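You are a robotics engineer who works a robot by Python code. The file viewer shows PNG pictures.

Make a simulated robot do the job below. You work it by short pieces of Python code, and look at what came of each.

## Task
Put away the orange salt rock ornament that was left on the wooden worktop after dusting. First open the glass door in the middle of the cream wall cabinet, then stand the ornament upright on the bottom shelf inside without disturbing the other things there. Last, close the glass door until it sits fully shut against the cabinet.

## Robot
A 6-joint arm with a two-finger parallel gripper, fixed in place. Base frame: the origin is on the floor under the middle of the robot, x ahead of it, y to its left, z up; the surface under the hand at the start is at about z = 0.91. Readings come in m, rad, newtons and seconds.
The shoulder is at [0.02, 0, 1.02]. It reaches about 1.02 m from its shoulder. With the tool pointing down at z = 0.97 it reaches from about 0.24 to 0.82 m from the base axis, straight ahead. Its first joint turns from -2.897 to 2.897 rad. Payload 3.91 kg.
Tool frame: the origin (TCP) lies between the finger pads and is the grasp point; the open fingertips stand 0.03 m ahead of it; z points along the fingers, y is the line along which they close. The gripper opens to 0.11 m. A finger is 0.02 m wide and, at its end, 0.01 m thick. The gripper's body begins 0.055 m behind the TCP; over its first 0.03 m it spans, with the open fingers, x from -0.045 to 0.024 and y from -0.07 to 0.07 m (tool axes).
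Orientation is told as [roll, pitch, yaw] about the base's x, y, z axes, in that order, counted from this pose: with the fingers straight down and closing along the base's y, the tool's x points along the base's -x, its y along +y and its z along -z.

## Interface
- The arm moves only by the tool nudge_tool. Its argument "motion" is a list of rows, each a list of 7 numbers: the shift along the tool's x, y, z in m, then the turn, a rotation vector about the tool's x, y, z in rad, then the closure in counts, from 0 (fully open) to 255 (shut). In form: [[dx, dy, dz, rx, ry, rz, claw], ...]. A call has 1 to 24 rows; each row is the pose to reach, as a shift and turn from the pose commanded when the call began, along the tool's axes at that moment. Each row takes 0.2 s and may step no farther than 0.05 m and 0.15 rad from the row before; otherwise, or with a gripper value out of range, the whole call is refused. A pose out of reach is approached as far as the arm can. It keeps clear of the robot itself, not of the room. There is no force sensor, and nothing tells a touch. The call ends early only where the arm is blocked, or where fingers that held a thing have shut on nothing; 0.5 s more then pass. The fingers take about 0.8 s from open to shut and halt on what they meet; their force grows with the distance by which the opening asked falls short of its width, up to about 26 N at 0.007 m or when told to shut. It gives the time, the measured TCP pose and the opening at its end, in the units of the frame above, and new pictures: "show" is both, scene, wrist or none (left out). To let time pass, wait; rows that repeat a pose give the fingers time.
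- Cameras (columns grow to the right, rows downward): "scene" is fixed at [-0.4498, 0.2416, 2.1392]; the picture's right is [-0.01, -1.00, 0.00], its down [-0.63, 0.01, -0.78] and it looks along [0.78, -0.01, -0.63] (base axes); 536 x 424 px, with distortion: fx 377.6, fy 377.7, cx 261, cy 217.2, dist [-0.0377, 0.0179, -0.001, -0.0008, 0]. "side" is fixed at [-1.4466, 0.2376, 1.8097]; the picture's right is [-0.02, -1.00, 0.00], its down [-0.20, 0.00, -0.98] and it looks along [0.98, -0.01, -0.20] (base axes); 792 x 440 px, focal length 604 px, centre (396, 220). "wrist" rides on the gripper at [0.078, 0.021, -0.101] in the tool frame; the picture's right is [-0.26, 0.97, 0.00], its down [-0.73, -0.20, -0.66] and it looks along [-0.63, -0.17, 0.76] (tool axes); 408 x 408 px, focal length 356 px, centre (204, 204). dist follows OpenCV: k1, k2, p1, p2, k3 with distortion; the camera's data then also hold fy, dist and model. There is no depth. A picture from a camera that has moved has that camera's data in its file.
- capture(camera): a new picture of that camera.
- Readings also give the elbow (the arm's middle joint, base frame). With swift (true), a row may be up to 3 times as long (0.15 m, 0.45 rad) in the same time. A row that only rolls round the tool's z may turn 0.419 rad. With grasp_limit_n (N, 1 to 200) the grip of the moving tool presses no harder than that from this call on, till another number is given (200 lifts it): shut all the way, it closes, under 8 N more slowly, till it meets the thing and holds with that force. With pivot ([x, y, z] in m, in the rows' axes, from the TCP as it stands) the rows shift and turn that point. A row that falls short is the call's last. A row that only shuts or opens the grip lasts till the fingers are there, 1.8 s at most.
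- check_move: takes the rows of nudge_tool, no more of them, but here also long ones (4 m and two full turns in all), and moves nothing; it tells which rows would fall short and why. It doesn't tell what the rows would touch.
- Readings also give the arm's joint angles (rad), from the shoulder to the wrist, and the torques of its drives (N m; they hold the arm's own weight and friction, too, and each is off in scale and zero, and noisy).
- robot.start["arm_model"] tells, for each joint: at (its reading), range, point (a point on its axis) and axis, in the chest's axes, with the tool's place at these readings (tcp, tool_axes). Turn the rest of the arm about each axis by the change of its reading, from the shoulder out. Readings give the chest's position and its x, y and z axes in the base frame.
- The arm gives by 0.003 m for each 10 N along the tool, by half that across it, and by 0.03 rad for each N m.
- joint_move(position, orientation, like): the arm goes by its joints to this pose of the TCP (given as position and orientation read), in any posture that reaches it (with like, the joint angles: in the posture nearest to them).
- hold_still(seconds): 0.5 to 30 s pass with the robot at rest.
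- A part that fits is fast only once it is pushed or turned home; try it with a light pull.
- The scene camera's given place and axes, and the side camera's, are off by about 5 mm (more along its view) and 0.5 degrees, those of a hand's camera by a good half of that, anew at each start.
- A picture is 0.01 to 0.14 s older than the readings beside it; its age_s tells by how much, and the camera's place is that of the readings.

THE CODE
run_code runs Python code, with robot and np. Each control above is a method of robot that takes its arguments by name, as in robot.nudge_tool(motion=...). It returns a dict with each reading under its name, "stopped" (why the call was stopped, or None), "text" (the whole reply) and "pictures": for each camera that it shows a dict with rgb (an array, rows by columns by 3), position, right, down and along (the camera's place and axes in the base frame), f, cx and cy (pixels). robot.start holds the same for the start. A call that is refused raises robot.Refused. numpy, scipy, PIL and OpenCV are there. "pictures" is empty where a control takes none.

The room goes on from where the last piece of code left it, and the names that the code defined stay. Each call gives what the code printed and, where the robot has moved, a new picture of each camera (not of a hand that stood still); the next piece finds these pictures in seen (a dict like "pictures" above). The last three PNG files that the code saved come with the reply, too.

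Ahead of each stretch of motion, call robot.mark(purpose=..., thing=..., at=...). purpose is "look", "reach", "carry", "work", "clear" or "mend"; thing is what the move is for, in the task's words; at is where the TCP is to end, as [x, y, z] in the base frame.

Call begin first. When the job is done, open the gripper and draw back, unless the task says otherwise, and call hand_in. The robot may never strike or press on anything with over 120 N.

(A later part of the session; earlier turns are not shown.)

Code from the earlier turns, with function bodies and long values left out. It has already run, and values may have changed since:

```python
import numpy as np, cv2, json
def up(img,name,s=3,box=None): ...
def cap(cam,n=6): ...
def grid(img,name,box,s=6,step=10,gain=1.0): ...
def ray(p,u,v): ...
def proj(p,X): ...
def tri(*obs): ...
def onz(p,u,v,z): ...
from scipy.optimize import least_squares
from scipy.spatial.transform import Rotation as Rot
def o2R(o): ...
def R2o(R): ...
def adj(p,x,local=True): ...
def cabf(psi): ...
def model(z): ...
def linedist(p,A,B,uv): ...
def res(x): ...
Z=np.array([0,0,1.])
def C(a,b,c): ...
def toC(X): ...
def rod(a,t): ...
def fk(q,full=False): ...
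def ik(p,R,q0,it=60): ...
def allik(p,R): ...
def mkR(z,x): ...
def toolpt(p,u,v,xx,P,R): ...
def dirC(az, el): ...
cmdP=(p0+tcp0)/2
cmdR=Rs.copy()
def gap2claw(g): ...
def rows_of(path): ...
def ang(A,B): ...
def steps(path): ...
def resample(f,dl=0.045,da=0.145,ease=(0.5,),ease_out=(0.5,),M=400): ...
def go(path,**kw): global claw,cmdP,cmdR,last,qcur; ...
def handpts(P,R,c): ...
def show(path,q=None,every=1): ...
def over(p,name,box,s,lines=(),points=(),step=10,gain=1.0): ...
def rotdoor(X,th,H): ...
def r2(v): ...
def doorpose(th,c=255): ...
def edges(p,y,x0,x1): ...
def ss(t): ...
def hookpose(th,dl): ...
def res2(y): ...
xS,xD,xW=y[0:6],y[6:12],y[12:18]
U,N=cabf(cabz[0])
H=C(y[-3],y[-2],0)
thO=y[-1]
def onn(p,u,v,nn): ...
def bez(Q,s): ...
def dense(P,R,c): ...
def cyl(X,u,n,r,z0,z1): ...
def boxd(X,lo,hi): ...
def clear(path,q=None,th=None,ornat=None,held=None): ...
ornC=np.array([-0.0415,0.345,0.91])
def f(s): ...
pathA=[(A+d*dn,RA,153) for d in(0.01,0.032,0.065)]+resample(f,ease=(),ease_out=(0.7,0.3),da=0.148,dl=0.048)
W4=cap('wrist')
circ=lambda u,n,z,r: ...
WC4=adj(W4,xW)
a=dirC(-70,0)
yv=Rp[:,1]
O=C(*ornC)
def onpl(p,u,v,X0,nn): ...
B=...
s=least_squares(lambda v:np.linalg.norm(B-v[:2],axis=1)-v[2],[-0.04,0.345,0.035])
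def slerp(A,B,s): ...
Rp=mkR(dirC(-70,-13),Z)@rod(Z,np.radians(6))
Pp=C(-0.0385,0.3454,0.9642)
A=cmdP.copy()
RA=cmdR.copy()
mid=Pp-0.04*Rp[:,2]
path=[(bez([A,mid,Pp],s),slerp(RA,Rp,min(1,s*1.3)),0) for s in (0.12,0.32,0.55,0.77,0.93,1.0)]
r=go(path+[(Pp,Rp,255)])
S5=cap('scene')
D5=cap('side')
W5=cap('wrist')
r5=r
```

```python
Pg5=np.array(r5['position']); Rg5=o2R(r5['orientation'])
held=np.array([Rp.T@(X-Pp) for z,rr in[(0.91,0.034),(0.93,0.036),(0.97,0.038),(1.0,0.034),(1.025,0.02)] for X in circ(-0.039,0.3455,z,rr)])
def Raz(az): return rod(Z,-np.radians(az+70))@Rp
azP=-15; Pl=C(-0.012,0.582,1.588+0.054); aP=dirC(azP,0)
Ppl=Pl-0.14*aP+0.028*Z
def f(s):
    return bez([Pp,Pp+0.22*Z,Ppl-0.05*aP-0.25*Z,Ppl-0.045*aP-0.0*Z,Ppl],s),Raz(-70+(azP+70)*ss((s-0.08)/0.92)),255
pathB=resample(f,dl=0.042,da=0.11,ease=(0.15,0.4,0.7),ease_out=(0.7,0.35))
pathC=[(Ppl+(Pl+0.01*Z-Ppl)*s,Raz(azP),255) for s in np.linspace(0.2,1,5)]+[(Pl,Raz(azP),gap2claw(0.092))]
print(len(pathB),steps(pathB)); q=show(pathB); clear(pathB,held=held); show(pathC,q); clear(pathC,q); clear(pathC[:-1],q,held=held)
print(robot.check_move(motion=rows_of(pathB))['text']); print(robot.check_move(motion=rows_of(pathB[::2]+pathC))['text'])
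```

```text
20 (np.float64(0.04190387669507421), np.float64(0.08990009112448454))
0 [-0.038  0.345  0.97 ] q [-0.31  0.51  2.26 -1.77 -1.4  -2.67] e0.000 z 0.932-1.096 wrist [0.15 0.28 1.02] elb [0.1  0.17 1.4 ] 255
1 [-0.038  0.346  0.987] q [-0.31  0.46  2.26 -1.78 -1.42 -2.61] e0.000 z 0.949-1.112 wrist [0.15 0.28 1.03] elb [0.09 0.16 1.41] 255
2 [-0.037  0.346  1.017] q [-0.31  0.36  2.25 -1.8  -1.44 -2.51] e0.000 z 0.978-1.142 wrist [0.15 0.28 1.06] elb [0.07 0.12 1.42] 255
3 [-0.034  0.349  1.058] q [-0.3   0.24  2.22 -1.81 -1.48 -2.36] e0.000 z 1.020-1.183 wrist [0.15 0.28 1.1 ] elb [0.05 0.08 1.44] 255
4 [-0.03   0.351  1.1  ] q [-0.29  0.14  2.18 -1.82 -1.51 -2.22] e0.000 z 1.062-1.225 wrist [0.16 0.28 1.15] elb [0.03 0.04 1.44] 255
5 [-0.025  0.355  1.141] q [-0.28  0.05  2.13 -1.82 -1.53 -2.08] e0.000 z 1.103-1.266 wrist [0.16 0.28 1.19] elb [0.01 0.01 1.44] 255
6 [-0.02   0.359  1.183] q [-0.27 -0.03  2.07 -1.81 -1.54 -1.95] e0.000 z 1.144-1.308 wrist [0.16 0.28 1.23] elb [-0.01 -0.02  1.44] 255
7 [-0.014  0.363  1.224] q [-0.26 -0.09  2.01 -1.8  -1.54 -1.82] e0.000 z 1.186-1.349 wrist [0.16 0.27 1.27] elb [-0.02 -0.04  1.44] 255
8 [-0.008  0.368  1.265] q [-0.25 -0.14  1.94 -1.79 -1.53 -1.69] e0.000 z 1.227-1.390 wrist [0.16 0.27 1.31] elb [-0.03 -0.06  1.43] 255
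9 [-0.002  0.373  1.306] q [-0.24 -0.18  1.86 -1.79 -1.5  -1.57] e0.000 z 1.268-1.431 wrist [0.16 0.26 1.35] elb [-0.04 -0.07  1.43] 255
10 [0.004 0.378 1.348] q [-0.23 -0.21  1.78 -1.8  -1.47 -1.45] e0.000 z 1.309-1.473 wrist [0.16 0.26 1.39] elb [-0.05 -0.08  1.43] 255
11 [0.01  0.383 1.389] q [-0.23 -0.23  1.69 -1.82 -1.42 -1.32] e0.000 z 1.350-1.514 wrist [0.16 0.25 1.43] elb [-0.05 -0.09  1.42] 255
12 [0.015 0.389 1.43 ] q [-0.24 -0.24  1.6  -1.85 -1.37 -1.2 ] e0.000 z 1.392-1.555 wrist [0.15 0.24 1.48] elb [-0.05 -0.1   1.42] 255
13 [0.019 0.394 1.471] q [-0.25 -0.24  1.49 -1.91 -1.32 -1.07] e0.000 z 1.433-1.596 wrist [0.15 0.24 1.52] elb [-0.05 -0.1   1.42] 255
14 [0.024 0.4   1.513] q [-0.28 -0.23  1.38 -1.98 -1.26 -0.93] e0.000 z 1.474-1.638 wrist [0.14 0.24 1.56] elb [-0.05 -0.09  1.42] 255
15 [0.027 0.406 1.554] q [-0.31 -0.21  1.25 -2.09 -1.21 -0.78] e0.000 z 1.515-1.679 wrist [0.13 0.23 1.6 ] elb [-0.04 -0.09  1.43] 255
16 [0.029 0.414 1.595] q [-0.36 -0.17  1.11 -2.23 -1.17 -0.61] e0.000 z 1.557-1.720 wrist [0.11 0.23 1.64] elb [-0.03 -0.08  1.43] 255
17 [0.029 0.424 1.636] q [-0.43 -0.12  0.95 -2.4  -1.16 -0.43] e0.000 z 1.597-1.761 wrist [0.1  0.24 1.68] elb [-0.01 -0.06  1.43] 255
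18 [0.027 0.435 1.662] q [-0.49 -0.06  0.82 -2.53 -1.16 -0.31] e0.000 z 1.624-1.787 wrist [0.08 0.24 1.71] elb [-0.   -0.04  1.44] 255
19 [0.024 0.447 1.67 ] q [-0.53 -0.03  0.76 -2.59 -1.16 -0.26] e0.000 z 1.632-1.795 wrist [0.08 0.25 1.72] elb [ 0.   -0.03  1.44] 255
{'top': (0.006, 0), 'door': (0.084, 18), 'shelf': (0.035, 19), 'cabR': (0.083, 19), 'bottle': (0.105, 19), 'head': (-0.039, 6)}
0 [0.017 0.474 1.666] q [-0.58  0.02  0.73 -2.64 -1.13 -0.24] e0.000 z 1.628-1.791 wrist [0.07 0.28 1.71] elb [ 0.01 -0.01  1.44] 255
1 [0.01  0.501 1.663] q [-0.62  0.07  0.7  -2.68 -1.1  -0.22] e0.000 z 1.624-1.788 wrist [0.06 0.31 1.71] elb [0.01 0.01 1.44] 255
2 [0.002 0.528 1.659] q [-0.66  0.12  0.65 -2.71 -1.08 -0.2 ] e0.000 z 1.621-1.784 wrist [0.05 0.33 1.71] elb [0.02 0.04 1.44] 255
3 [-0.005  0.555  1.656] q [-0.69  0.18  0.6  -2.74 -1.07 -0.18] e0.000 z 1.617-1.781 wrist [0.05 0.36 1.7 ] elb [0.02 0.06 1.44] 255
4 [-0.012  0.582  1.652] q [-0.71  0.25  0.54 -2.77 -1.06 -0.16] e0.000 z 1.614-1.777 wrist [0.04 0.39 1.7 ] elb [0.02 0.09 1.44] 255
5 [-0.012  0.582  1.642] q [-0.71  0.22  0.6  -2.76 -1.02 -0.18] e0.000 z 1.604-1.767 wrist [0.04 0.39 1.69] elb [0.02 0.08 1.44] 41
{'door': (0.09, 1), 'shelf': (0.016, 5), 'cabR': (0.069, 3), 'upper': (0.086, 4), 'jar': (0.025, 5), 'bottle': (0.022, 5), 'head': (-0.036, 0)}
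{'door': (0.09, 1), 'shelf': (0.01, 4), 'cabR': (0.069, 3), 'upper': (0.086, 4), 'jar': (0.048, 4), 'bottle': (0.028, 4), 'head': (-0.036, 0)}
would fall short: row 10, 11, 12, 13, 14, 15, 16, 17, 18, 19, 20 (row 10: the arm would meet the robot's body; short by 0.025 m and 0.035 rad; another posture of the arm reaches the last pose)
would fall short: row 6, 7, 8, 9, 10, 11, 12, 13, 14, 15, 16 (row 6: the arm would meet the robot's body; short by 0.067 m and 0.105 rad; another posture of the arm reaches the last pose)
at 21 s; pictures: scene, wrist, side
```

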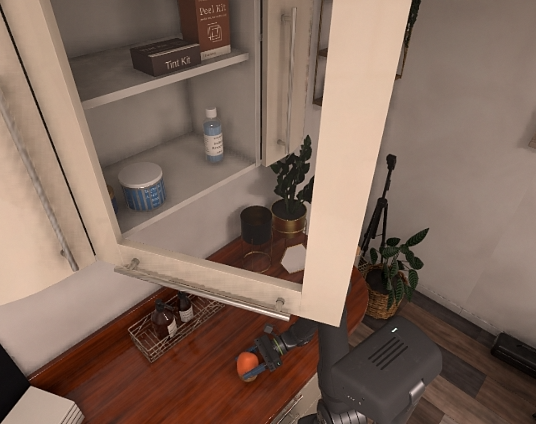

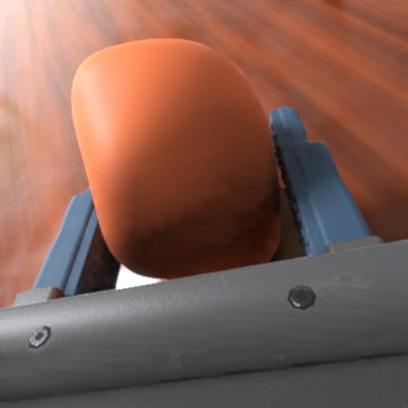

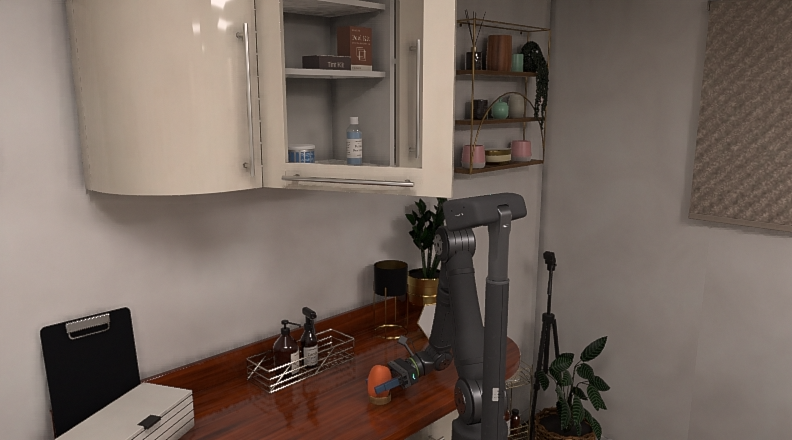

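```python
Ppl=C(0.022,0.462,1.674); azPre=-27
def f(s):
    return bez([Pp,Pp+0.14*Z,C(0.05,0.44,1.2),C(0.06,0.40,1.5),C(0.04,0.40,1.68),Ppl],s),Raz(-70+(azPre+70)*(0.25*s+0.75*s**5)),255
pathB=resample(f,dl=0.042,da=0.12,ease=(0.15,0.4,0.7),ease_out=(0.7,0.35))
def fC(s): return bez([Ppl,C(0.0,0.52,1.67),Pl+0.022*Z,Pl],s),Raz(azPre+(azP-azPre)*min(1,s/0.6)),255
pathC=resample(fC,dl=0.025,ease=(0.5,),ease_out=(0.6,0.35,0.2))
print(len(pathB),steps(pathB)); q=show(pathB); clear(pathB,held=held); show(pathC,q); clear(pathC,q); clear(pathC[:-1],q,held=held)
print(robot.check_move(motion=rows_of(pathB))['text']); print(robot.check_move(motion=rows_of(pathB[::2]+pathC))['text'])
```

```text
22 (np.float64(0.04195059090317405), np.float64(0.11985909098504793))
0 [-0.038  0.345  0.97 ] q [-0.31  0.51  2.26 -1.77 -1.4  -2.67] e0.000 z 0.932-1.096 wrist [0.15 0.28 1.02] elb [0.1  0.17 1.4 ] 255
1 [-0.038  0.346  0.987] q [-0.31  0.46  2.26 -1.77 -1.41 -2.61] e0.000 z 0.949-1.112 wrist [0.15 0.28 1.03] elb [0.09 0.15 1.41] 255
2 [-0.034  0.35   1.016] q [-0.3   0.37  2.25 -1.79 -1.43 -2.51] e0.000 z 0.978-1.141 wrist [0.15 0.28 1.06] elb [0.07 0.12 1.42] 255
3 [-0.026  0.358  1.057] q [-0.29  0.26  2.2  -1.81 -1.47 -2.36] e0.000 z 1.018-1.182 wrist [0.16 0.28 1.1 ] elb [0.05 0.08 1.43] 255
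4 [-0.016  0.367  1.096] q [-0.27  0.18  2.14 -1.82 -1.5  -2.23] e0.000 z 1.058-1.221 wrist [0.17 0.29 1.14] elb [0.04 0.06 1.44] 255
5 [-0.006  0.375  1.136] q [-0.26  0.12  2.07 -1.83 -1.54 -2.1 ] e0.000 z 1.098-1.261 wrist [0.18 0.3  1.18] elb [0.02 0.03 1.44] 255
6 [0.003 0.383 1.176] q [-0.25  0.07  2.   -1.83 -1.57 -1.98] e0.000 z 1.138-1.301 wrist [0.19 0.3  1.22] elb [0.01 0.02 1.44] 255
7 [0.012 0.39  1.217] q [-0.23  0.04  1.92 -1.83 -1.61 -1.87] e0.000 z 1.178-1.342 wrist [0.19 0.31 1.26] elb [0.01 0.   1.44] 255
8 [0.02  0.395 1.258] q [-0.22  0.01  1.83 -1.83 -1.64 -1.76] e0.000 z 1.219-1.383 wrist [0.2  0.31 1.3 ] elb [ 0.   -0.01  1.44] 255
9 [0.026 0.399 1.299] q [-0.21 -0.01  1.74 -1.82 -1.66 -1.66] e0.000 z 1.261-1.424 wrist [0.21 0.31 1.35] elb [-0.   -0.01  1.44] 255
10 [0.032 0.403 1.34 ] q [-0.2  -0.02  1.65 -1.81 -1.68 -1.55] e0.000 z 1.302-1.465 wrist [0.21 0.32 1.39] elb [-0.01 -0.02  1.44] 255
11 [0.036 0.405 1.382] q [-0.2  -0.02  1.55 -1.79 -1.7  -1.45] e0.000 z 1.344-1.507 wrist [0.21 0.32 1.43] elb [-0.01 -0.02  1.44] 255
12 [0.039 0.408 1.424] q [-0.19 -0.02  1.44 -1.78 -1.7  -1.34] e0.000 z 1.385-1.549 wrist [0.22 0.31 1.47] elb [-0.01 -0.02  1.44] 255
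13 [0.041 0.41  1.466] q [-0.19 -0.01  1.33 -1.77 -1.71 -1.23] e0.000 z 1.427-1.591 wrist [0.22 0.31 1.51] elb [-0.01 -0.02  1.44] 255
14 [0.042 0.412 1.507] q [-0.19  0.    1.21 -1.77 -1.7  -1.12] e0.000 z 1.469-1.633 wrist [0.21 0.31 1.55] elb [-0.   -0.01  1.44] 255
15 [0.042 0.415 1.549] q [-0.19  0.02  1.08 -1.77 -1.68 -1.01] e0.000 z 1.511-1.674 wrist [0.21 0.3  1.6 ] elb [ 0.   -0.    1.44] 255
16 [0.04  0.419 1.591] q [-0.2   0.05  0.94 -1.8  -1.64 -0.88] e0.000 z 1.553-1.716 wrist [0.2  0.3  1.64] elb [0.01 0.01 1.44] 255
17 [0.036 0.426 1.632] q [-0.23  0.08  0.79 -1.86 -1.58 -0.74] e0.000 z 1.594-1.757 wrist [0.18 0.29 1.68] elb [0.02 0.02 1.44] 255
18 [0.031 0.437 1.66 ] q [-0.29  0.09  0.68 -1.98 -1.49 -0.61] e0.000 z 1.621-1.785 wrist [0.16 0.29 1.71] elb [0.02 0.02 1.44] 255
19 [0.026 0.449 1.672] q [-0.35  0.09  0.65 -2.13 -1.4  -0.52] e0.000 z 1.633-1.797 wrist [0.14 0.28 1.72] elb [0.02 0.02 1.44] 255
20 [0.023 0.458 1.674] q [-0.4   0.08  0.65 -2.25 -1.33 -0.46] e0.000 z 1.636-1.799 wrist [0.12 0.28 1.72] elb [0.01 0.02 1.44] 255
21 [0.022 0.462 1.674] q [-0.43  0.07  0.66 -2.31 -1.29 -0.43] e0.000 z 1.636-1.799 wrist [0.11 0.28 1.72] elb [0.01 0.01 1.44] 255
{'top': (0.006, 0), 'door': (0.086, 14), 'shelf': (0.033, 21), 'cabR': (0.05, 15), 'hR': (0.064, 15), 'upper': (0.11, 21), 'jar': (0.111, 21), 'bottle': (0.092, 21), 'head': (-0.04, 9)}
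0 [0.018 0.473 1.673] q [-0.47  0.08  0.65 -2.36 -1.26 -0.4 ] e0.000 z 1.635-1.798 wrist [0.1  0.29 1.72] elb [0.02 0.02 1.44] 255
1 [0.01  0.496 1.671] q [-0.54  0.11  0.63 -2.46 -1.21 -0.34] e0.000 z 1.633-1.796 wrist [0.09 0.31 1.72] elb [0.02 0.03 1.44] 255
2 [0.004 0.518 1.669] q [-0.6   0.14  0.6  -2.56 -1.16 -0.28] e0.000 z 1.631-1.794 wrist [0.07 0.33 1.71] elb [0.02 0.04 1.44] 255
3 [-0.003  0.541  1.665] q [-0.66  0.18  0.57 -2.67 -1.12 -0.22] e0.000 z 1.627-1.790 wrist [0.06 0.35 1.71] elb [0.02 0.06 1.44] 255
4 [-0.008  0.563  1.659] q [-0.7   0.21  0.55 -2.76 -1.08 -0.16] e0.000 z 1.621-1.784 wrist [0.04 0.37 1.71] elb [0.02 0.07 1.44] 255
5 [-0.011  0.576  1.653] q [-0.71  0.23  0.55 -2.77 -1.06 -0.16] e0.000 z 1.615-1.778 wrist [0.04 0.38 1.7 ] elb [0.02 0.08 1.44] 255
6 [-0.012  0.581  1.647] q [-0.71  0.23  0.57 -2.77 -1.04 -0.17] e0.000 z 1.608-1.772 wrist [0.04 0.39 1.69] elb [0.02 0.08 1.44] 255
7 [-0.012  0.582  1.642] q [-0.71  0.22  0.6  -2.76 -1.02 -0.18] e0.000 z 1.604-1.767 wrist [0.04 0.39 1.69] elb [0.02 0.08 1.44] 255
{'door': (0.09, 0), 'shelf': (0.016, 7), 'cabR': (0.06, 0), 'hR': (0.106, 0), 'upper': (0.083, 3), 'jar': (0.048, 7), 'bottle': (0.028, 7), 'head': (-0.028, 0)}
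{'door': (0.09, 0), 'shelf': (0.004, 6), 'cabR': (0.06, 0), 'hR': (0.106, 0), 'upper': (0.083, 3), 'jar': (0.048, 6), 'bottle': (0.028, 6), 'head': (-0.028, 0)}
every row is in reach
every row is in reach
at 21 s; pictures: scene, wrist, side
```

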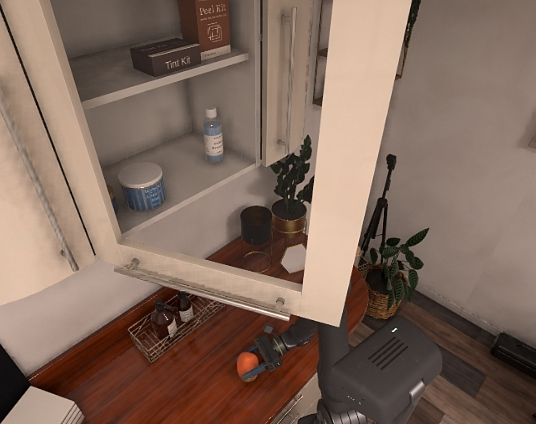

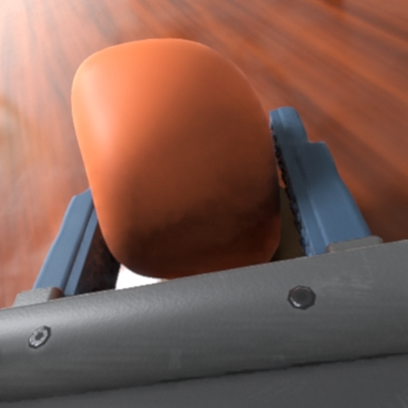

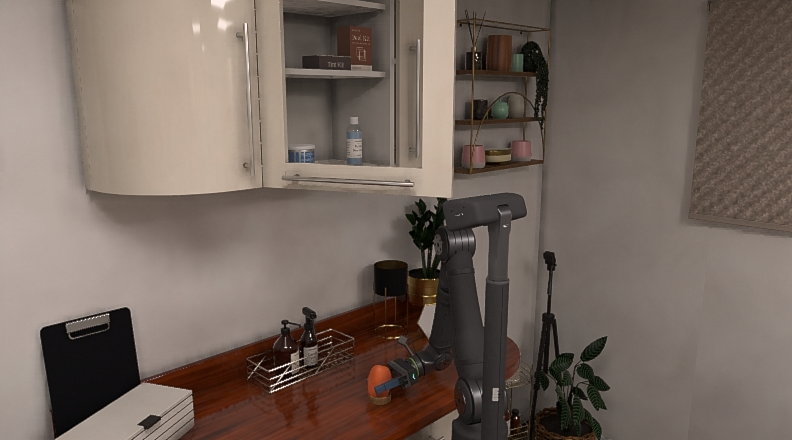

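```python
robot.mark(purpose='carry',thing='orange salt rock ornament',at=[float(v) for v in Pl])
r=go(pathB)
S6=cap('scene');D6=cap('side');W6=cap('wrist'); r6=r
P6=np.array(r['position']);R6=o2R(r['orientation'])
hp6=[P6+R6@Rg5.T@(X-Pg5) for X in circ(-0.0378,0.3457,0.91,0.034)]
sh=[(C(-0.3,0.503,1.588),C(0.16,0.503,1.588))]
over(adj(D6,xD),'a.png',(320,100,450,190),10,sh,hp6,10,1.3)
over(adj(S6,xS),'b.png',(170,100,310,210),9,sh,hp6+circ(-0.012,0.582,1.588,0.034),10,1.3)
over(adj(W6,xW),'c.png',(0,0,408,310),3,sh,circ(-0.147,0.566,1.588,0.048)+circ(0.097,0.598,1.588,0.024)+circ(-0.012,0.582,1.588,0.034),20)
```

```text
stopped: None | t 25.4 posC [0.0213 0.4617 1.6729] errC [-0.0007 -0.0003 -0.0011] rotErrC [ 0.0038 -0.0028  0.001 ] gap 0.059 
 q [-0.435  0.065  0.665 -2.306 -1.29  -0.433] tau [  0.97 -10.64  -9.71   1.07   1.65  -0.09]
at 25 s; pictures: scene, wrist, side, a.png, b.png, c.png
```

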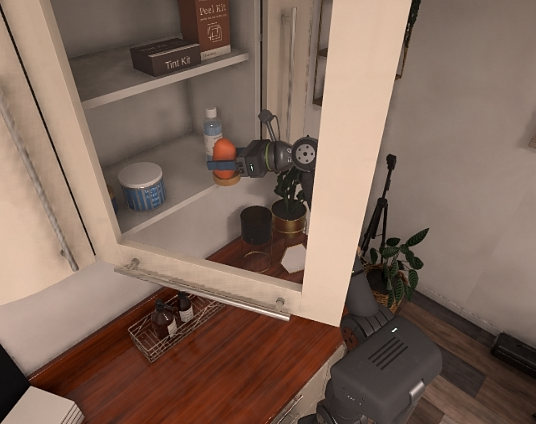

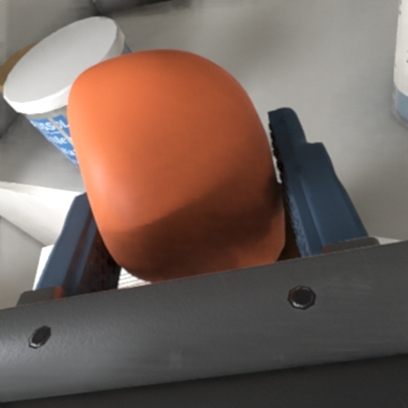

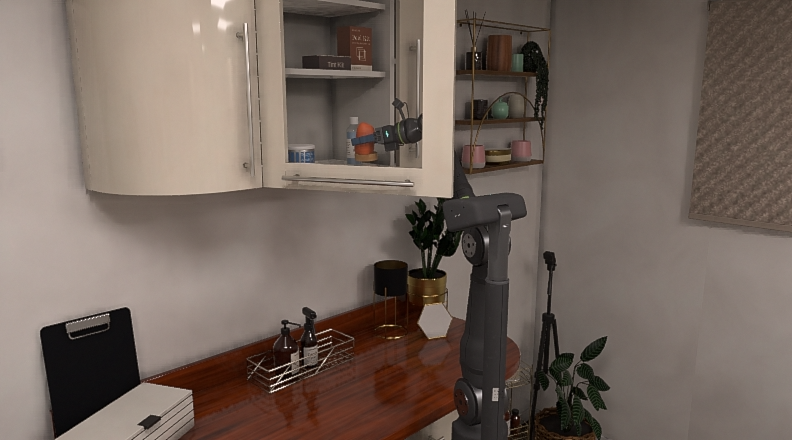

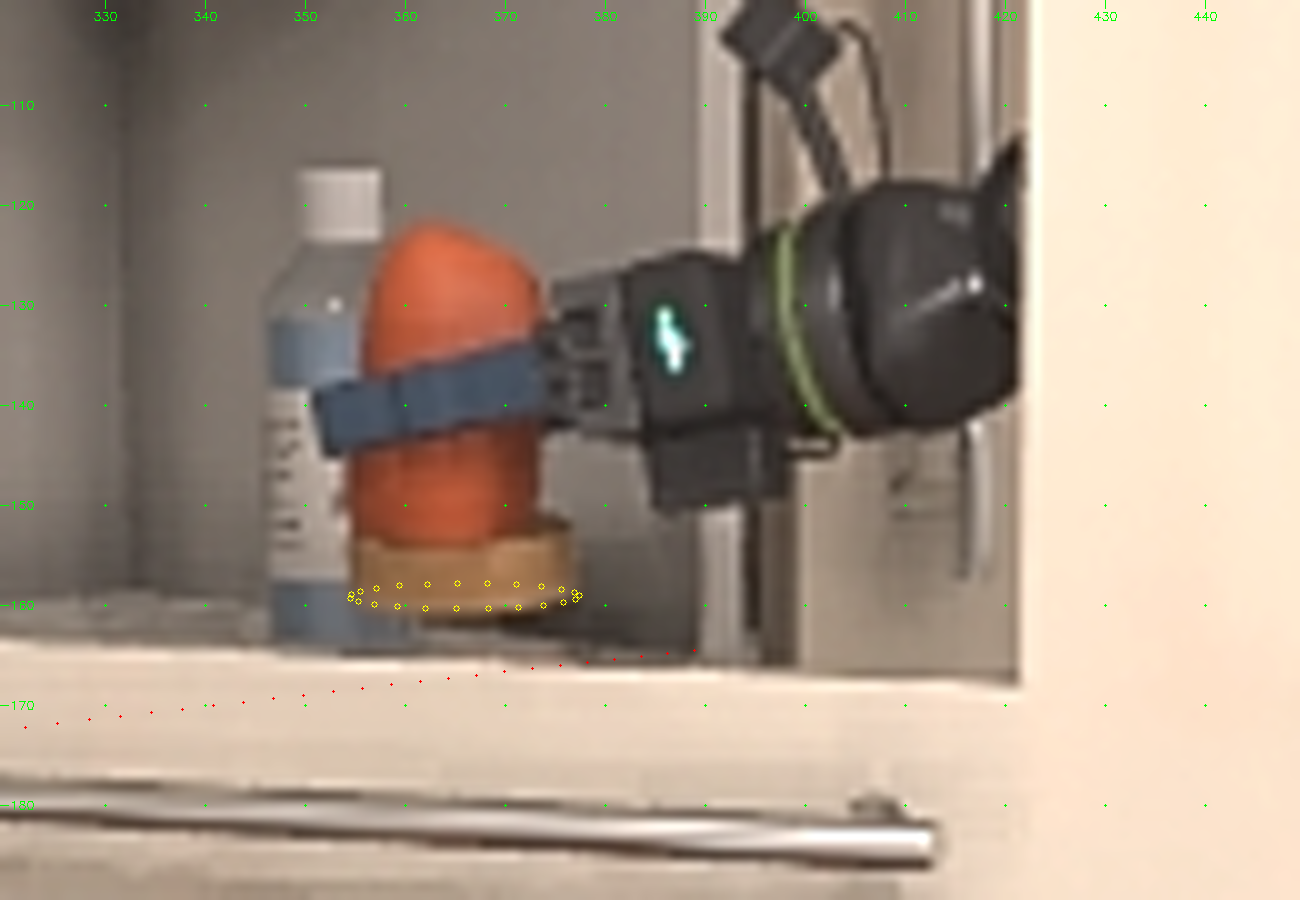

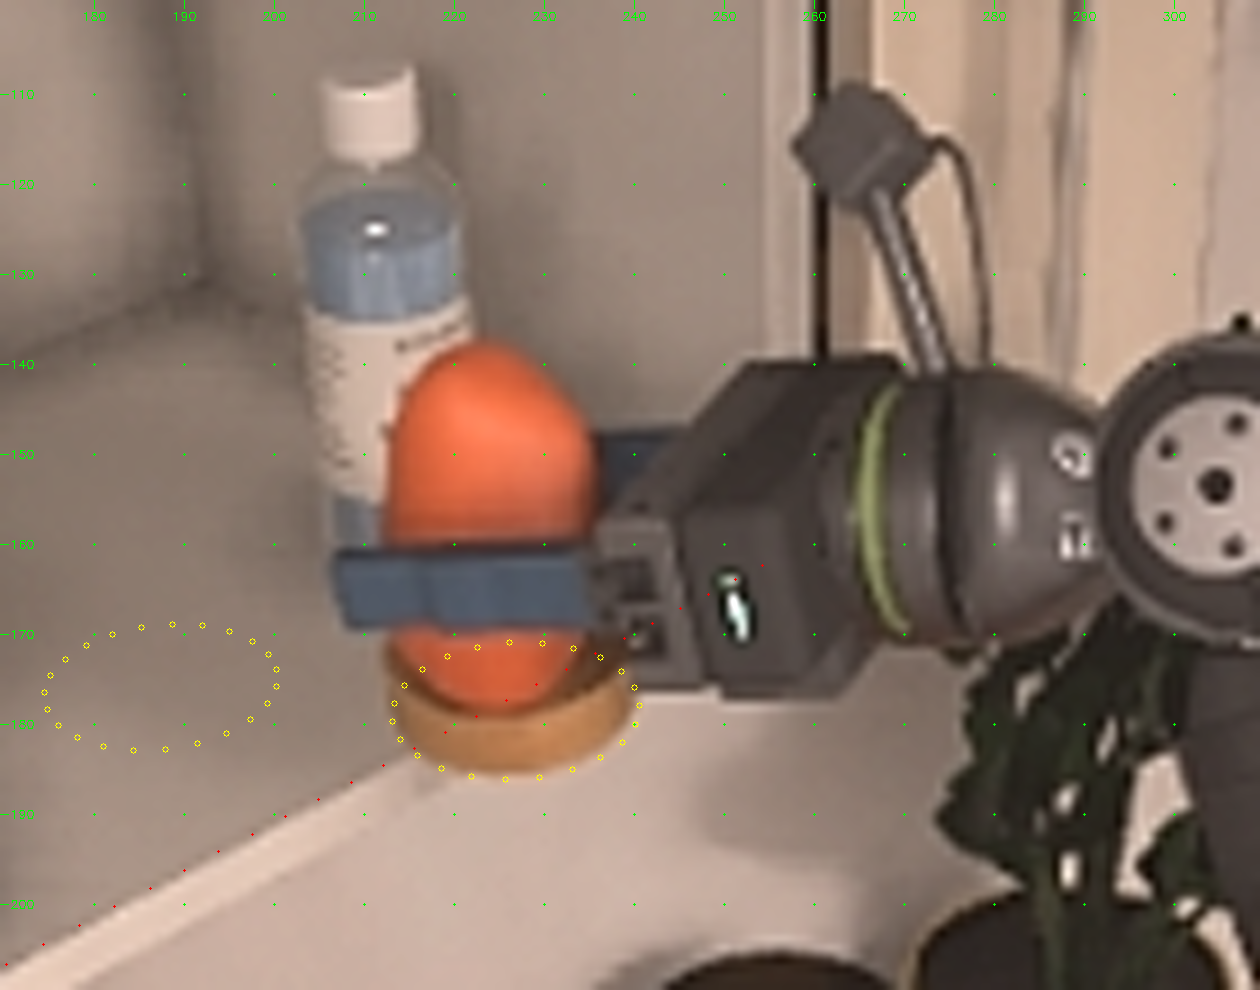

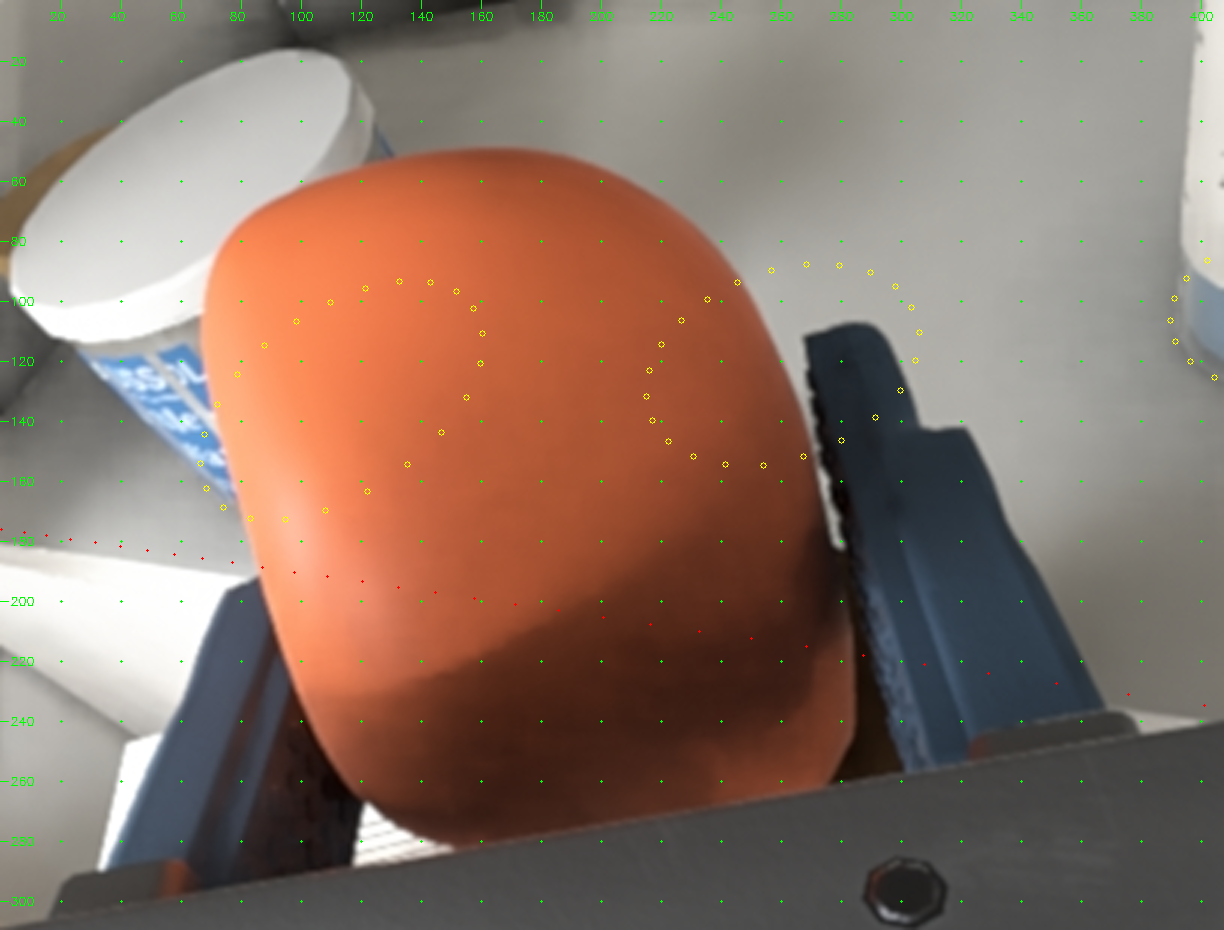

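```python
Pl=C(-0.0115,0.582,1.6425)
pathC=resample(fC,dl=0.025,ease=(0.5,),ease_out=(0.6,0.35,0.2,0.1))
robot.mark(purpose='carry',thing='orange salt rock ornament',at=[float(v) for v in Pl])
r=go(pathC)
S7=cap('scene');D7=cap('side');W7=cap('wrist'); r7=r
over(adj(D7,xD),'a.png',(280,100,410,190),10,sh,circ(-0.012,0.582,1.587,0.034),10,1.3)
over(adj(S7,xS),'b.png',(120,100,270,220),9,sh,circ(-0.012,0.582,1.587,0.034),10,1.3)
```

```text
stopped: None | t 27.7 posC [-0.013   0.582   1.6403] errC [-0.0015 -0.     -0.0022] rotErrC [-0.0008 -0.0029  0.0005] gap 0.059 
 q [-0.717  0.223  0.592 -2.765 -1.03  -0.176] tau [  0.6  -15.51 -10.51   0.46   1.97  -0.06]
at 28 s; pictures: scene, wrist, side, a.png, b.png
```

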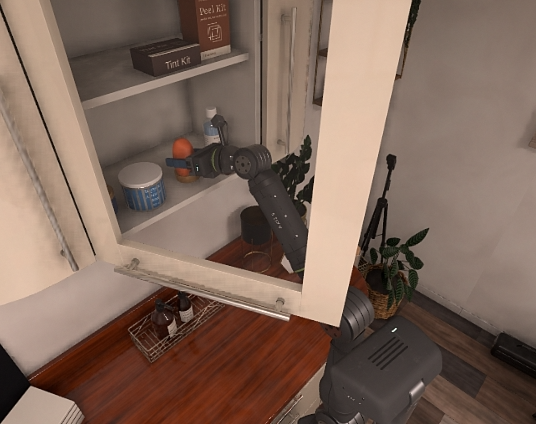

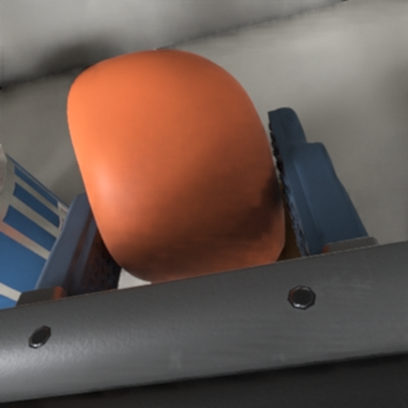

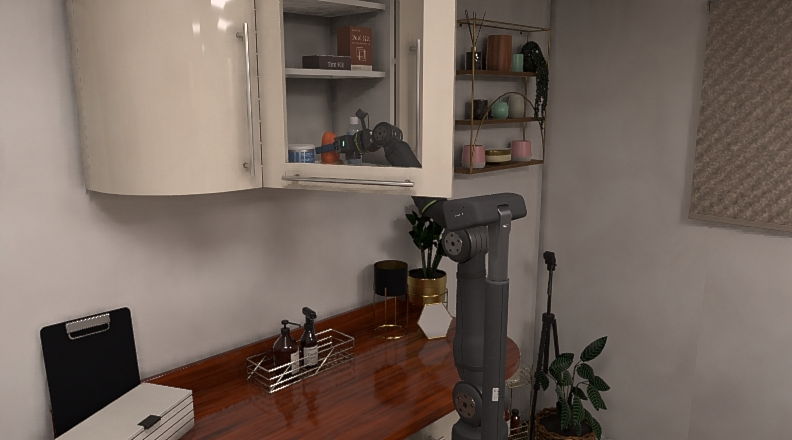

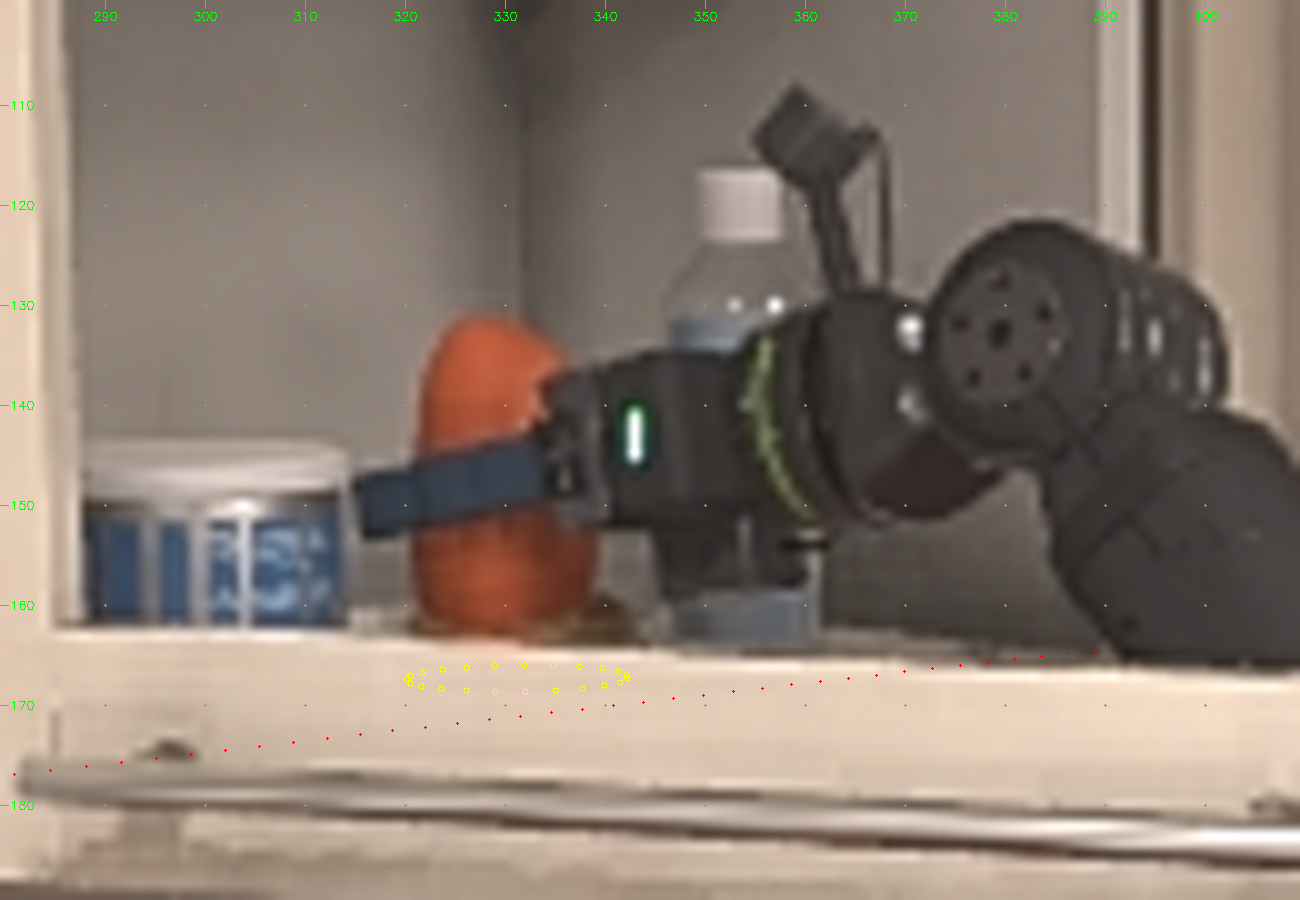

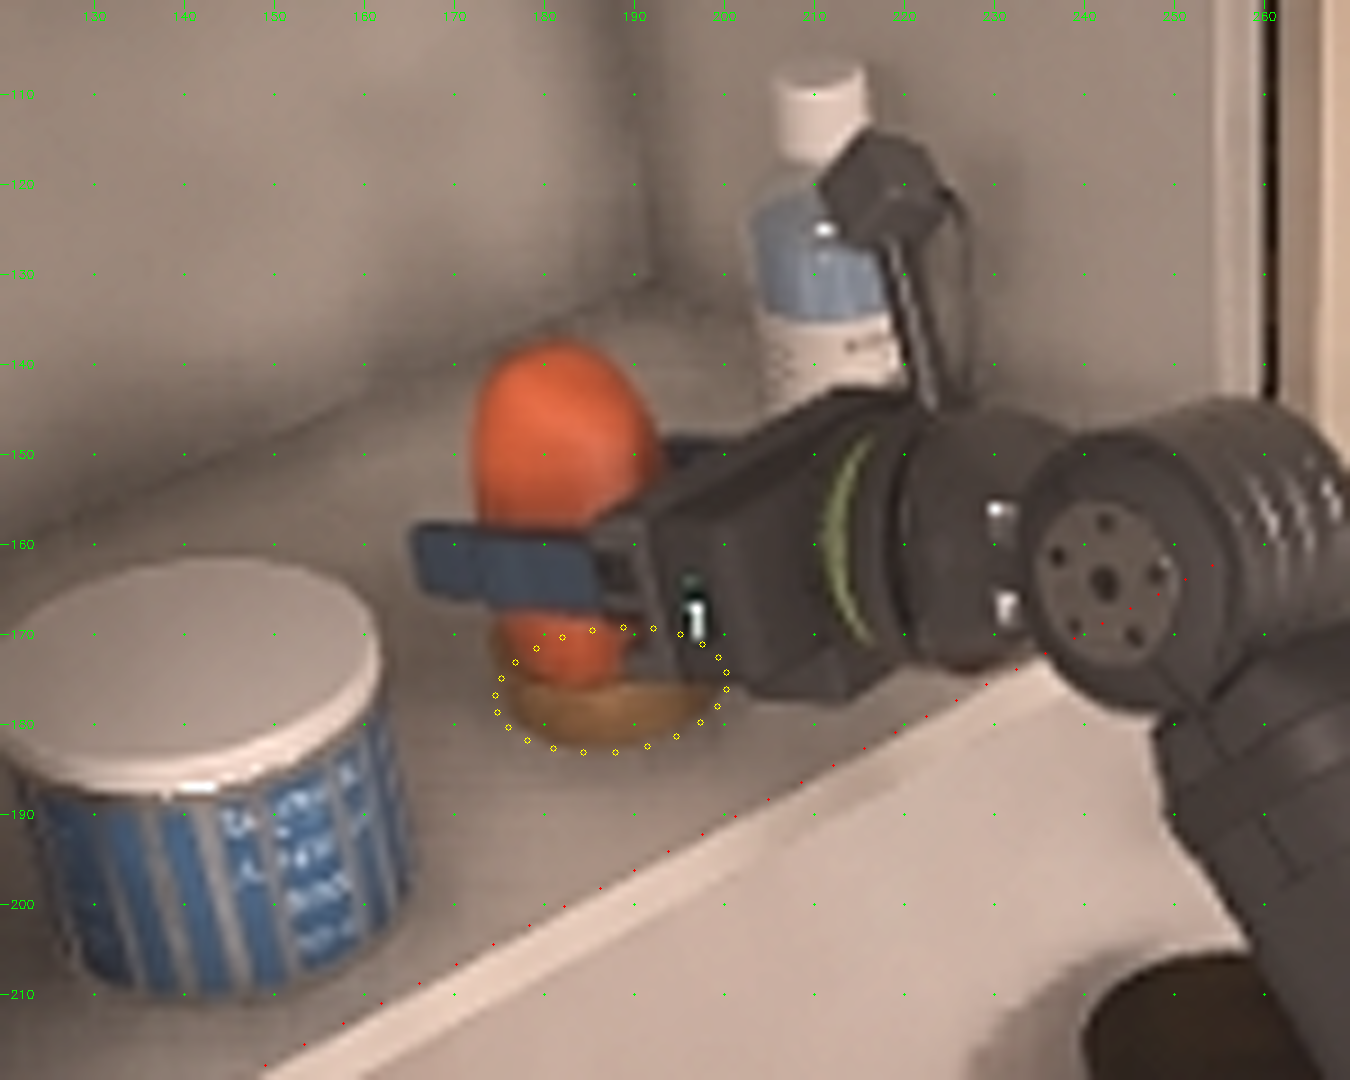

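```python
A=cmdP.copy()
robot.mark(purpose='carry',thing='orange salt rock ornament',at=[float(v) for v in A-0.003*Z])
r=go([(A-0.0015*Z,cmdR,255),(A-0.003*Z,cmdR,255)])
W8=cap('wrist'); S8=cap('scene')
def omask(p):
    a=p['rgb'].astype(float); return (a[...,0]>1.6*a[...,2])&(a[...,0]>1.35*a[...,1])&(a[...,0]>60)
for W in (W5,W6,W7,W8):
    m=omask(W); print([int(np.argmax(m[:,c])) for c in (100,130,160,200,240)],[int(np.argmax(m[rr,50:]))+50 for rr in (120,160,200)])
```

```text
stopped: None | t 28.2 posC [-0.0128  0.5818  1.64  ] errC [-0.0013 -0.0002  0.0005] rotErrC [0.0022 0.0023 0.0018] gap 0.059 
 q [-0.716  0.22   0.6   -2.761 -1.019 -0.176] tau [ -0.32 -11.98  -6.89   0.21   0.11  -0.17]
[43, 0, 0, 0, 0] [51, 50, 50]
[63, 53, 49, 56, 85] [69, 79, 89]
[61, 53, 49, 56, 85] [67, 76, 88]
[61, 53, 50, 56, 85] [67, 76, 88]
at 28 s; pictures: scene, wrist, side
```

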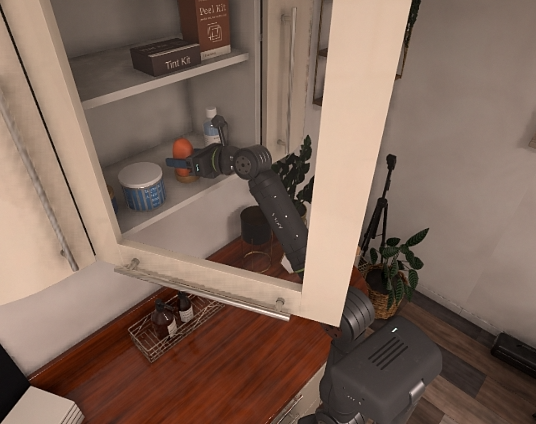

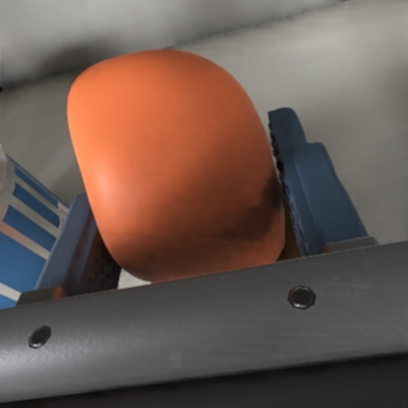

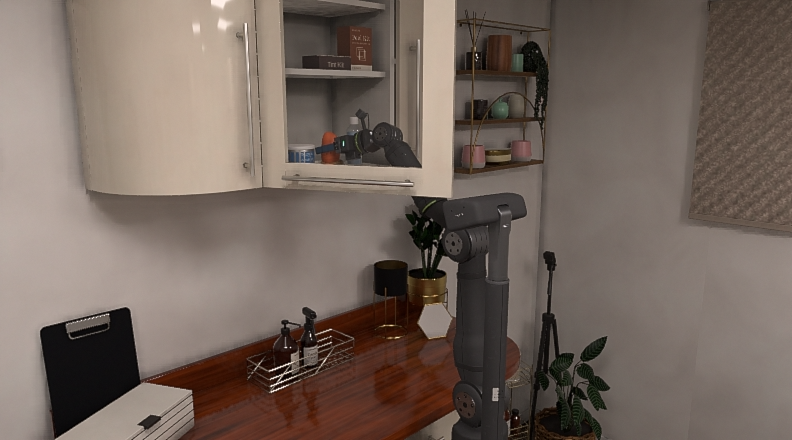

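```python
A=cmdP.copy();RA=cmdR.copy(); cO=gap2claw(0.09)
Pout=C(0.038,0.425,1.64)
def fO(s): return bez([A,A-0.07*RA[:,2],A-0.135*RA[:,2],Pout],s),Raz(azP+(-40-azP)*np.clip((s-0.35)/0.65,0,1)**1.5),cO
pathO=[(A,RA,cO)]+resample(fO,dl=0.035,da=0.14,ease=(0.3,0.6),ease_out=(0.6,))
q=show(pathO); clear(pathO[1:],ornat=[-0.013,0.582,1.587])
Rc=mkR(dirC(0,80),-U); Pc=C(-0.05,0.4473,1.6045)-0.012*Rc[:,2]
def cpose(th,c=255,back=0.0): 
    R=rod(Z,-th)@Rc; return rotdoor(Pc,th,H)-back*R[:,2],R,c
cN=gap2claw(0.029)
qe,e=ik(*cpose(thO,cN,0.085)[:2],[-1.7,0,1.8,0.15,-1.8,-0.5]); print(qe,e)
qb,e=ik(C(0.05,0.40,1.33),Raz(-60),q); print(qb,e)
qc=qe+np.array([0.45,0.08,0.2,-0.35,0.0,0])
qo=q.copy()
def fR(s):
    P,R=fk(bez([qo,np.r_[qb[:5],qo[5]],qc,qe],s)); return P,R,cO+(cN-cO)*min(1,s*1.4)
pathR=resample(fR,dl=0.046,da=0.146,ease=(0.5,),ease_out=(0.7,0.35))
print(len(pathR)); show(pathR,q); clear(pathR,q,ornat=[-0.013,0.582,1.587])
pathD=[cpose(t) for t in np.linspace(thO,0,9)]; show(pathD,qe)
print(robot.check_move(motion=rows_of(pathO+pathR[1::2]))['text'])
print(robot.check_move(motion=rows_of(pathO[2::3]+pathR[1::2]+pathD))['text'])
```

```text
0 [-0.011  0.582  1.64 ] q [-0.71  0.22  0.61 -2.76 -1.02 -0.18] e0.000 z 1.601-1.765 wrist [0.04 0.39 1.69] elb [0.02 0.07 1.44] 46
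1 [-0.009  0.573  1.642] q [-0.71  0.2   0.63 -2.75 -1.02 -0.19] e0.000 z 1.603-1.767 wrist [0.04 0.38 1.69] elb [0.02 0.07 1.44] 46
2 [-0.005  0.556  1.646] q [-0.69  0.16  0.65 -2.74 -1.03 -0.2 ] e0.000 z 1.607-1.771 wrist [0.05 0.36 1.69] elb [0.02 0.05 1.44] 46
3 [0.003 0.528 1.652] q [-0.66  0.11  0.7  -2.7  -1.06 -0.21] e0.000 z 1.613-1.777 wrist [0.05 0.33 1.7 ] elb [0.02 0.03 1.44] 46
4 [0.011 0.499 1.656] q [-0.6   0.06  0.73 -2.62 -1.1  -0.26] e0.000 z 1.618-1.781 wrist [0.07 0.31 1.7 ] elb [0.01 0.01 1.44] 46
5 [0.02  0.47  1.657] q [-0.49  0.02  0.76 -2.43 -1.18 -0.39] e0.000 z 1.619-1.782 wrist [0.09 0.28 1.7 ] elb [ 0.01 -0.01  1.44] 46
6 [0.028 0.448 1.653] q [-0.38  0.01  0.78 -2.22 -1.3  -0.52] e0.000 z 1.615-1.778 wrist [0.12 0.27 1.7 ] elb [ 0.   -0.01  1.44] 46
7 [0.035 0.432 1.646] q [-0.29  0.02  0.8  -2.05 -1.41 -0.62] e0.000 z 1.608-1.771 wrist [0.15 0.27 1.69] elb [ 0.   -0.01  1.44] 46
8 [0.038 0.425 1.64 ] q [-0.25  0.03  0.81 -1.97 -1.48 -0.68] e0.000 z 1.602-1.765 wrist [0.17 0.27 1.69] elb [ 0.   -0.    1.44] 46
{'door': (0.087, 7), 'shelf': (0.015, 0), 'cabR': (0.059, 7), 'hR': (0.086, 7), 'upper': (0.098, 0), 'jar': (0.029, 0), 'bottle': (0.022, 0), 'head': (-0.038, 7), 'orn': (0.005, 0)}
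[-1.801   0.0096  1.8255  0.156  -1.9267 -0.5275] 8.449966063982505e-06
[-0.1519 -0.0289  1.6827 -1.8066 -1.6561 -1.5713] 4.752911455471759e-06
23
0 [0.042 0.43  1.618] q [-0.24  0.02  0.87 -1.95 -1.49 -0.68] e0.000 z 1.577-1.744 wrist [0.17 0.28 1.67] elb [ 0.   -0.    1.44] 51
1 [0.04  0.438 1.575] q [-0.25  0.02  1.   -1.91 -1.52 -0.67] e0.000 z 1.527-1.699 wrist [0.18 0.3  1.63] elb [ 0.   -0.01  1.44] 61
2 [0.029 0.44  1.539] q [-0.27  0.01  1.11 -1.85 -1.55 -0.67] e0.000 z 1.484-1.657 wrist [0.19 0.32 1.59] elb [ 0.   -0.01  1.44] 70
3 [0.011 0.439 1.512] q [-0.3   0.01  1.2  -1.78 -1.57 -0.67] e0.000 z 1.449-1.620 wrist [0.18 0.33 1.55] elb [ 0.   -0.01  1.44] 79
4 [-0.011  0.436  1.492] q [-0.34  0.01  1.29 -1.7  -1.6  -0.66] e0.000 z 1.422-1.587 wrist [0.17 0.35 1.52] elb [ 0.   -0.01  1.44] 87
5 [-0.034  0.43   1.477] q [-0.39  0.01  1.36 -1.62 -1.62 -0.65] e0.000 z 1.400-1.558 wrist [0.16 0.36 1.49] elb [ 0.   -0.01  1.44] 95
6 [-0.057  0.422  1.467] q [-0.44  0.01  1.43 -1.53 -1.65 -0.65] e0.000 z 1.382-1.534 wrist [0.14 0.37 1.46] elb [ 0.01 -0.01  1.44] 103
7 [-0.08   0.412  1.46 ] q [-0.5   0.02  1.5  -1.44 -1.67 -0.64] e0.000 z 1.365-1.521 wrist [0.12 0.38 1.43] elb [ 0.01 -0.01  1.44] 111
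8 [-0.102  0.402  1.457] q [-0.56  0.02  1.55 -1.34 -1.69 -0.63] e0.000 z 1.351-1.512 wrist [0.1  0.38 1.41] elb [ 0.01 -0.01  1.44] 118
9 [-0.122  0.39   1.455] q [-0.63  0.02  1.61 -1.24 -1.72 -0.62] e0.000 z 1.341-1.505 wrist [0.07 0.39 1.39] elb [ 0.01 -0.01  1.44] 126
10 [-0.141  0.377  1.456] q [-0.7   0.02  1.65 -1.14 -1.74 -0.62] e0.000 z 1.334-1.501 wrist [0.04 0.39 1.37] elb [ 0.01 -0.01  1.44] 133
11 [-0.157  0.364  1.458] q [-0.78  0.03  1.7  -1.03 -1.76 -0.61] e0.000 z 1.329-1.503 wrist [0.02 0.39 1.35] elb [ 0.01 -0.    1.44] 141
12 [-0.172  0.351  1.46 ] q [-0.86  0.03  1.74 -0.92 -1.78 -0.6 ] e0.000 z 1.327-1.505 wrist [-0.01  0.38  1.33] elb [ 0.02 -0.    1.44] 149
13 [-0.186  0.338  1.463] q [-0.95  0.03  1.78 -0.81 -1.8  -0.59] e0.000 z 1.327-1.507 wrist [-0.05  0.37  1.32] elb [ 0.02 -0.    1.44] 157
14 [-0.197  0.325  1.466] q [-1.04  0.03  1.81 -0.69 -1.82 -0.58] e0.000 z 1.329-1.509 wrist [-0.08  0.36  1.31] elb [ 0.02 -0.    1.44] 165
15 [-0.208  0.312  1.469] q [-1.13  0.04  1.83 -0.57 -1.84 -0.57] e0.000 z 1.332-1.510 wrist [-0.11  0.35  1.29] elb [0.02 0.   1.44] 174
16 [-0.217  0.298  1.472] q [-1.23  0.04  1.86 -0.45 -1.86 -0.56] e0.000 z 1.338-1.511 wrist [-0.14  0.33  1.29] elb [0.02 0.   1.44] 183
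17 [-0.226  0.285  1.475] q [-1.34  0.04  1.87 -0.32 -1.88 -0.55] e0.000 z 1.345-1.512 wrist [-0.17  0.31  1.28] elb [0.02 0.   1.44] 187
18 [-0.234  0.27   1.479] q [-1.45  0.04  1.88 -0.2  -1.9  -0.54] e0.000 z 1.355-1.513 wrist [-0.2   0.29  1.28] elb [0.02 0.   1.44] 187
19 [-0.242  0.254  1.484] q [-1.56  0.03  1.88 -0.07 -1.91 -0.54] e0.000 z 1.359-1.515 wrist [-0.23  0.26  1.28] elb [0.03 0.   1.44] 187
20 [-0.249  0.237  1.492] q [-1.68  0.03  1.86  0.05 -1.92 -0.53] e0.000 z 1.368-1.523 wrist [-0.26  0.23  1.29] elb [0.03 0.   1.44] 187
21 [-0.253  0.222  1.502] q [-1.76  0.02  1.84  0.12 -1.93 -0.53] e0.000 z 1.378-1.535 wrist [-0.28  0.21  1.3 ] elb [0.03 0.   1.44] 187
22 [-0.254  0.214  1.509] q [-1.8   0.01  1.83  0.16 -1.93 -0.53] e0.000 z 1.386-1.543 wrist [-0.29  0.2   1.31] elb [0.04 0.   1.44] 187
{'door': (0.044, 22), 'bar': (0.059, 22), 'shelf': (0.014, 1), 'cabR': (0.024, 3), 'hR': (0.064, 1), 'bottle': (0.089, 0), 'head': (-0.039, 1), 'orn': (0.079, 1)}
0 [-0.24   0.221  1.593] q [-1.77 -0.06  1.67  0.15 -1.7  -0.53] e0.000 z 1.470-1.624 wrist [-0.27  0.21  1.39] elb [ 0.06 -0.02  1.44] 255
1 [-0.204  0.235  1.593] q [-1.67 -0.12  1.72  0.17 -1.65 -0.3 ] e0.000 z 1.470-1.624 wrist [-0.23  0.22  1.39] elb [ 0.08 -0.04  1.43] 255
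2 [-0.171  0.254  1.593] q [-1.56 -0.16  1.75  0.17 -1.6  -0.04] e0.000 z 1.470-1.624 wrist [-0.2   0.23  1.39] elb [ 0.08 -0.06  1.43] 255
3 [-0.14   0.278  1.593] q [-1.43 -0.18  1.77  0.17 -1.55  0.22] e0.000 z 1.470-1.624 wrist [-0.16  0.25  1.39] elb [ 0.08 -0.07  1.43] 255
4 [-0.113  0.305  1.593] q [-1.29 -0.17  1.76  0.15 -1.51  0.49] e0.000 z 1.470-1.624 wrist [-0.13  0.28  1.39] elb [ 0.06 -0.07  1.43] 255
5 [-0.09   0.337  1.593] q [-1.17 -0.13  1.73  0.13 -1.48  0.76] e0.000 z 1.470-1.624 wrist [-0.1   0.3   1.39] elb [ 0.05 -0.07  1.43] 255
6 [-0.071  0.371  1.593] q [-1.07 -0.08  1.69  0.09 -1.46  1.  ] e0.000 z 1.470-1.624 wrist [-0.08  0.34  1.39] elb [ 0.03 -0.05  1.44] 255
7 [-0.058  0.407  1.593] q [-1.   -0.    1.62  0.06 -1.46  1.22] e0.000 z 1.470-1.624 wrist [-0.06  0.37  1.39] elb [ 0.02 -0.02  1.44] 255
8 [-0.05   0.445  1.593] q [-0.94  0.08  1.54  0.03 -1.45  1.41] e0.000 z 1.470-1.624 wrist [-0.05  0.41  1.39] elb [0.01 0.02 1.44] 255
would fall short: row 20 (row 20: joint 4 at its end (1 is at the shoulder); short by 0.026 m and 3.822 rad; another posture of the arm reaches the last pose)
would fall short: row 14 (row 14: joint 4 at its end (1 is at the shoulder); short by 0.026 m and 3.822 rad; another posture of the arm reaches the last pose)
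at 28 s; pictures: scene, wrist, side
```

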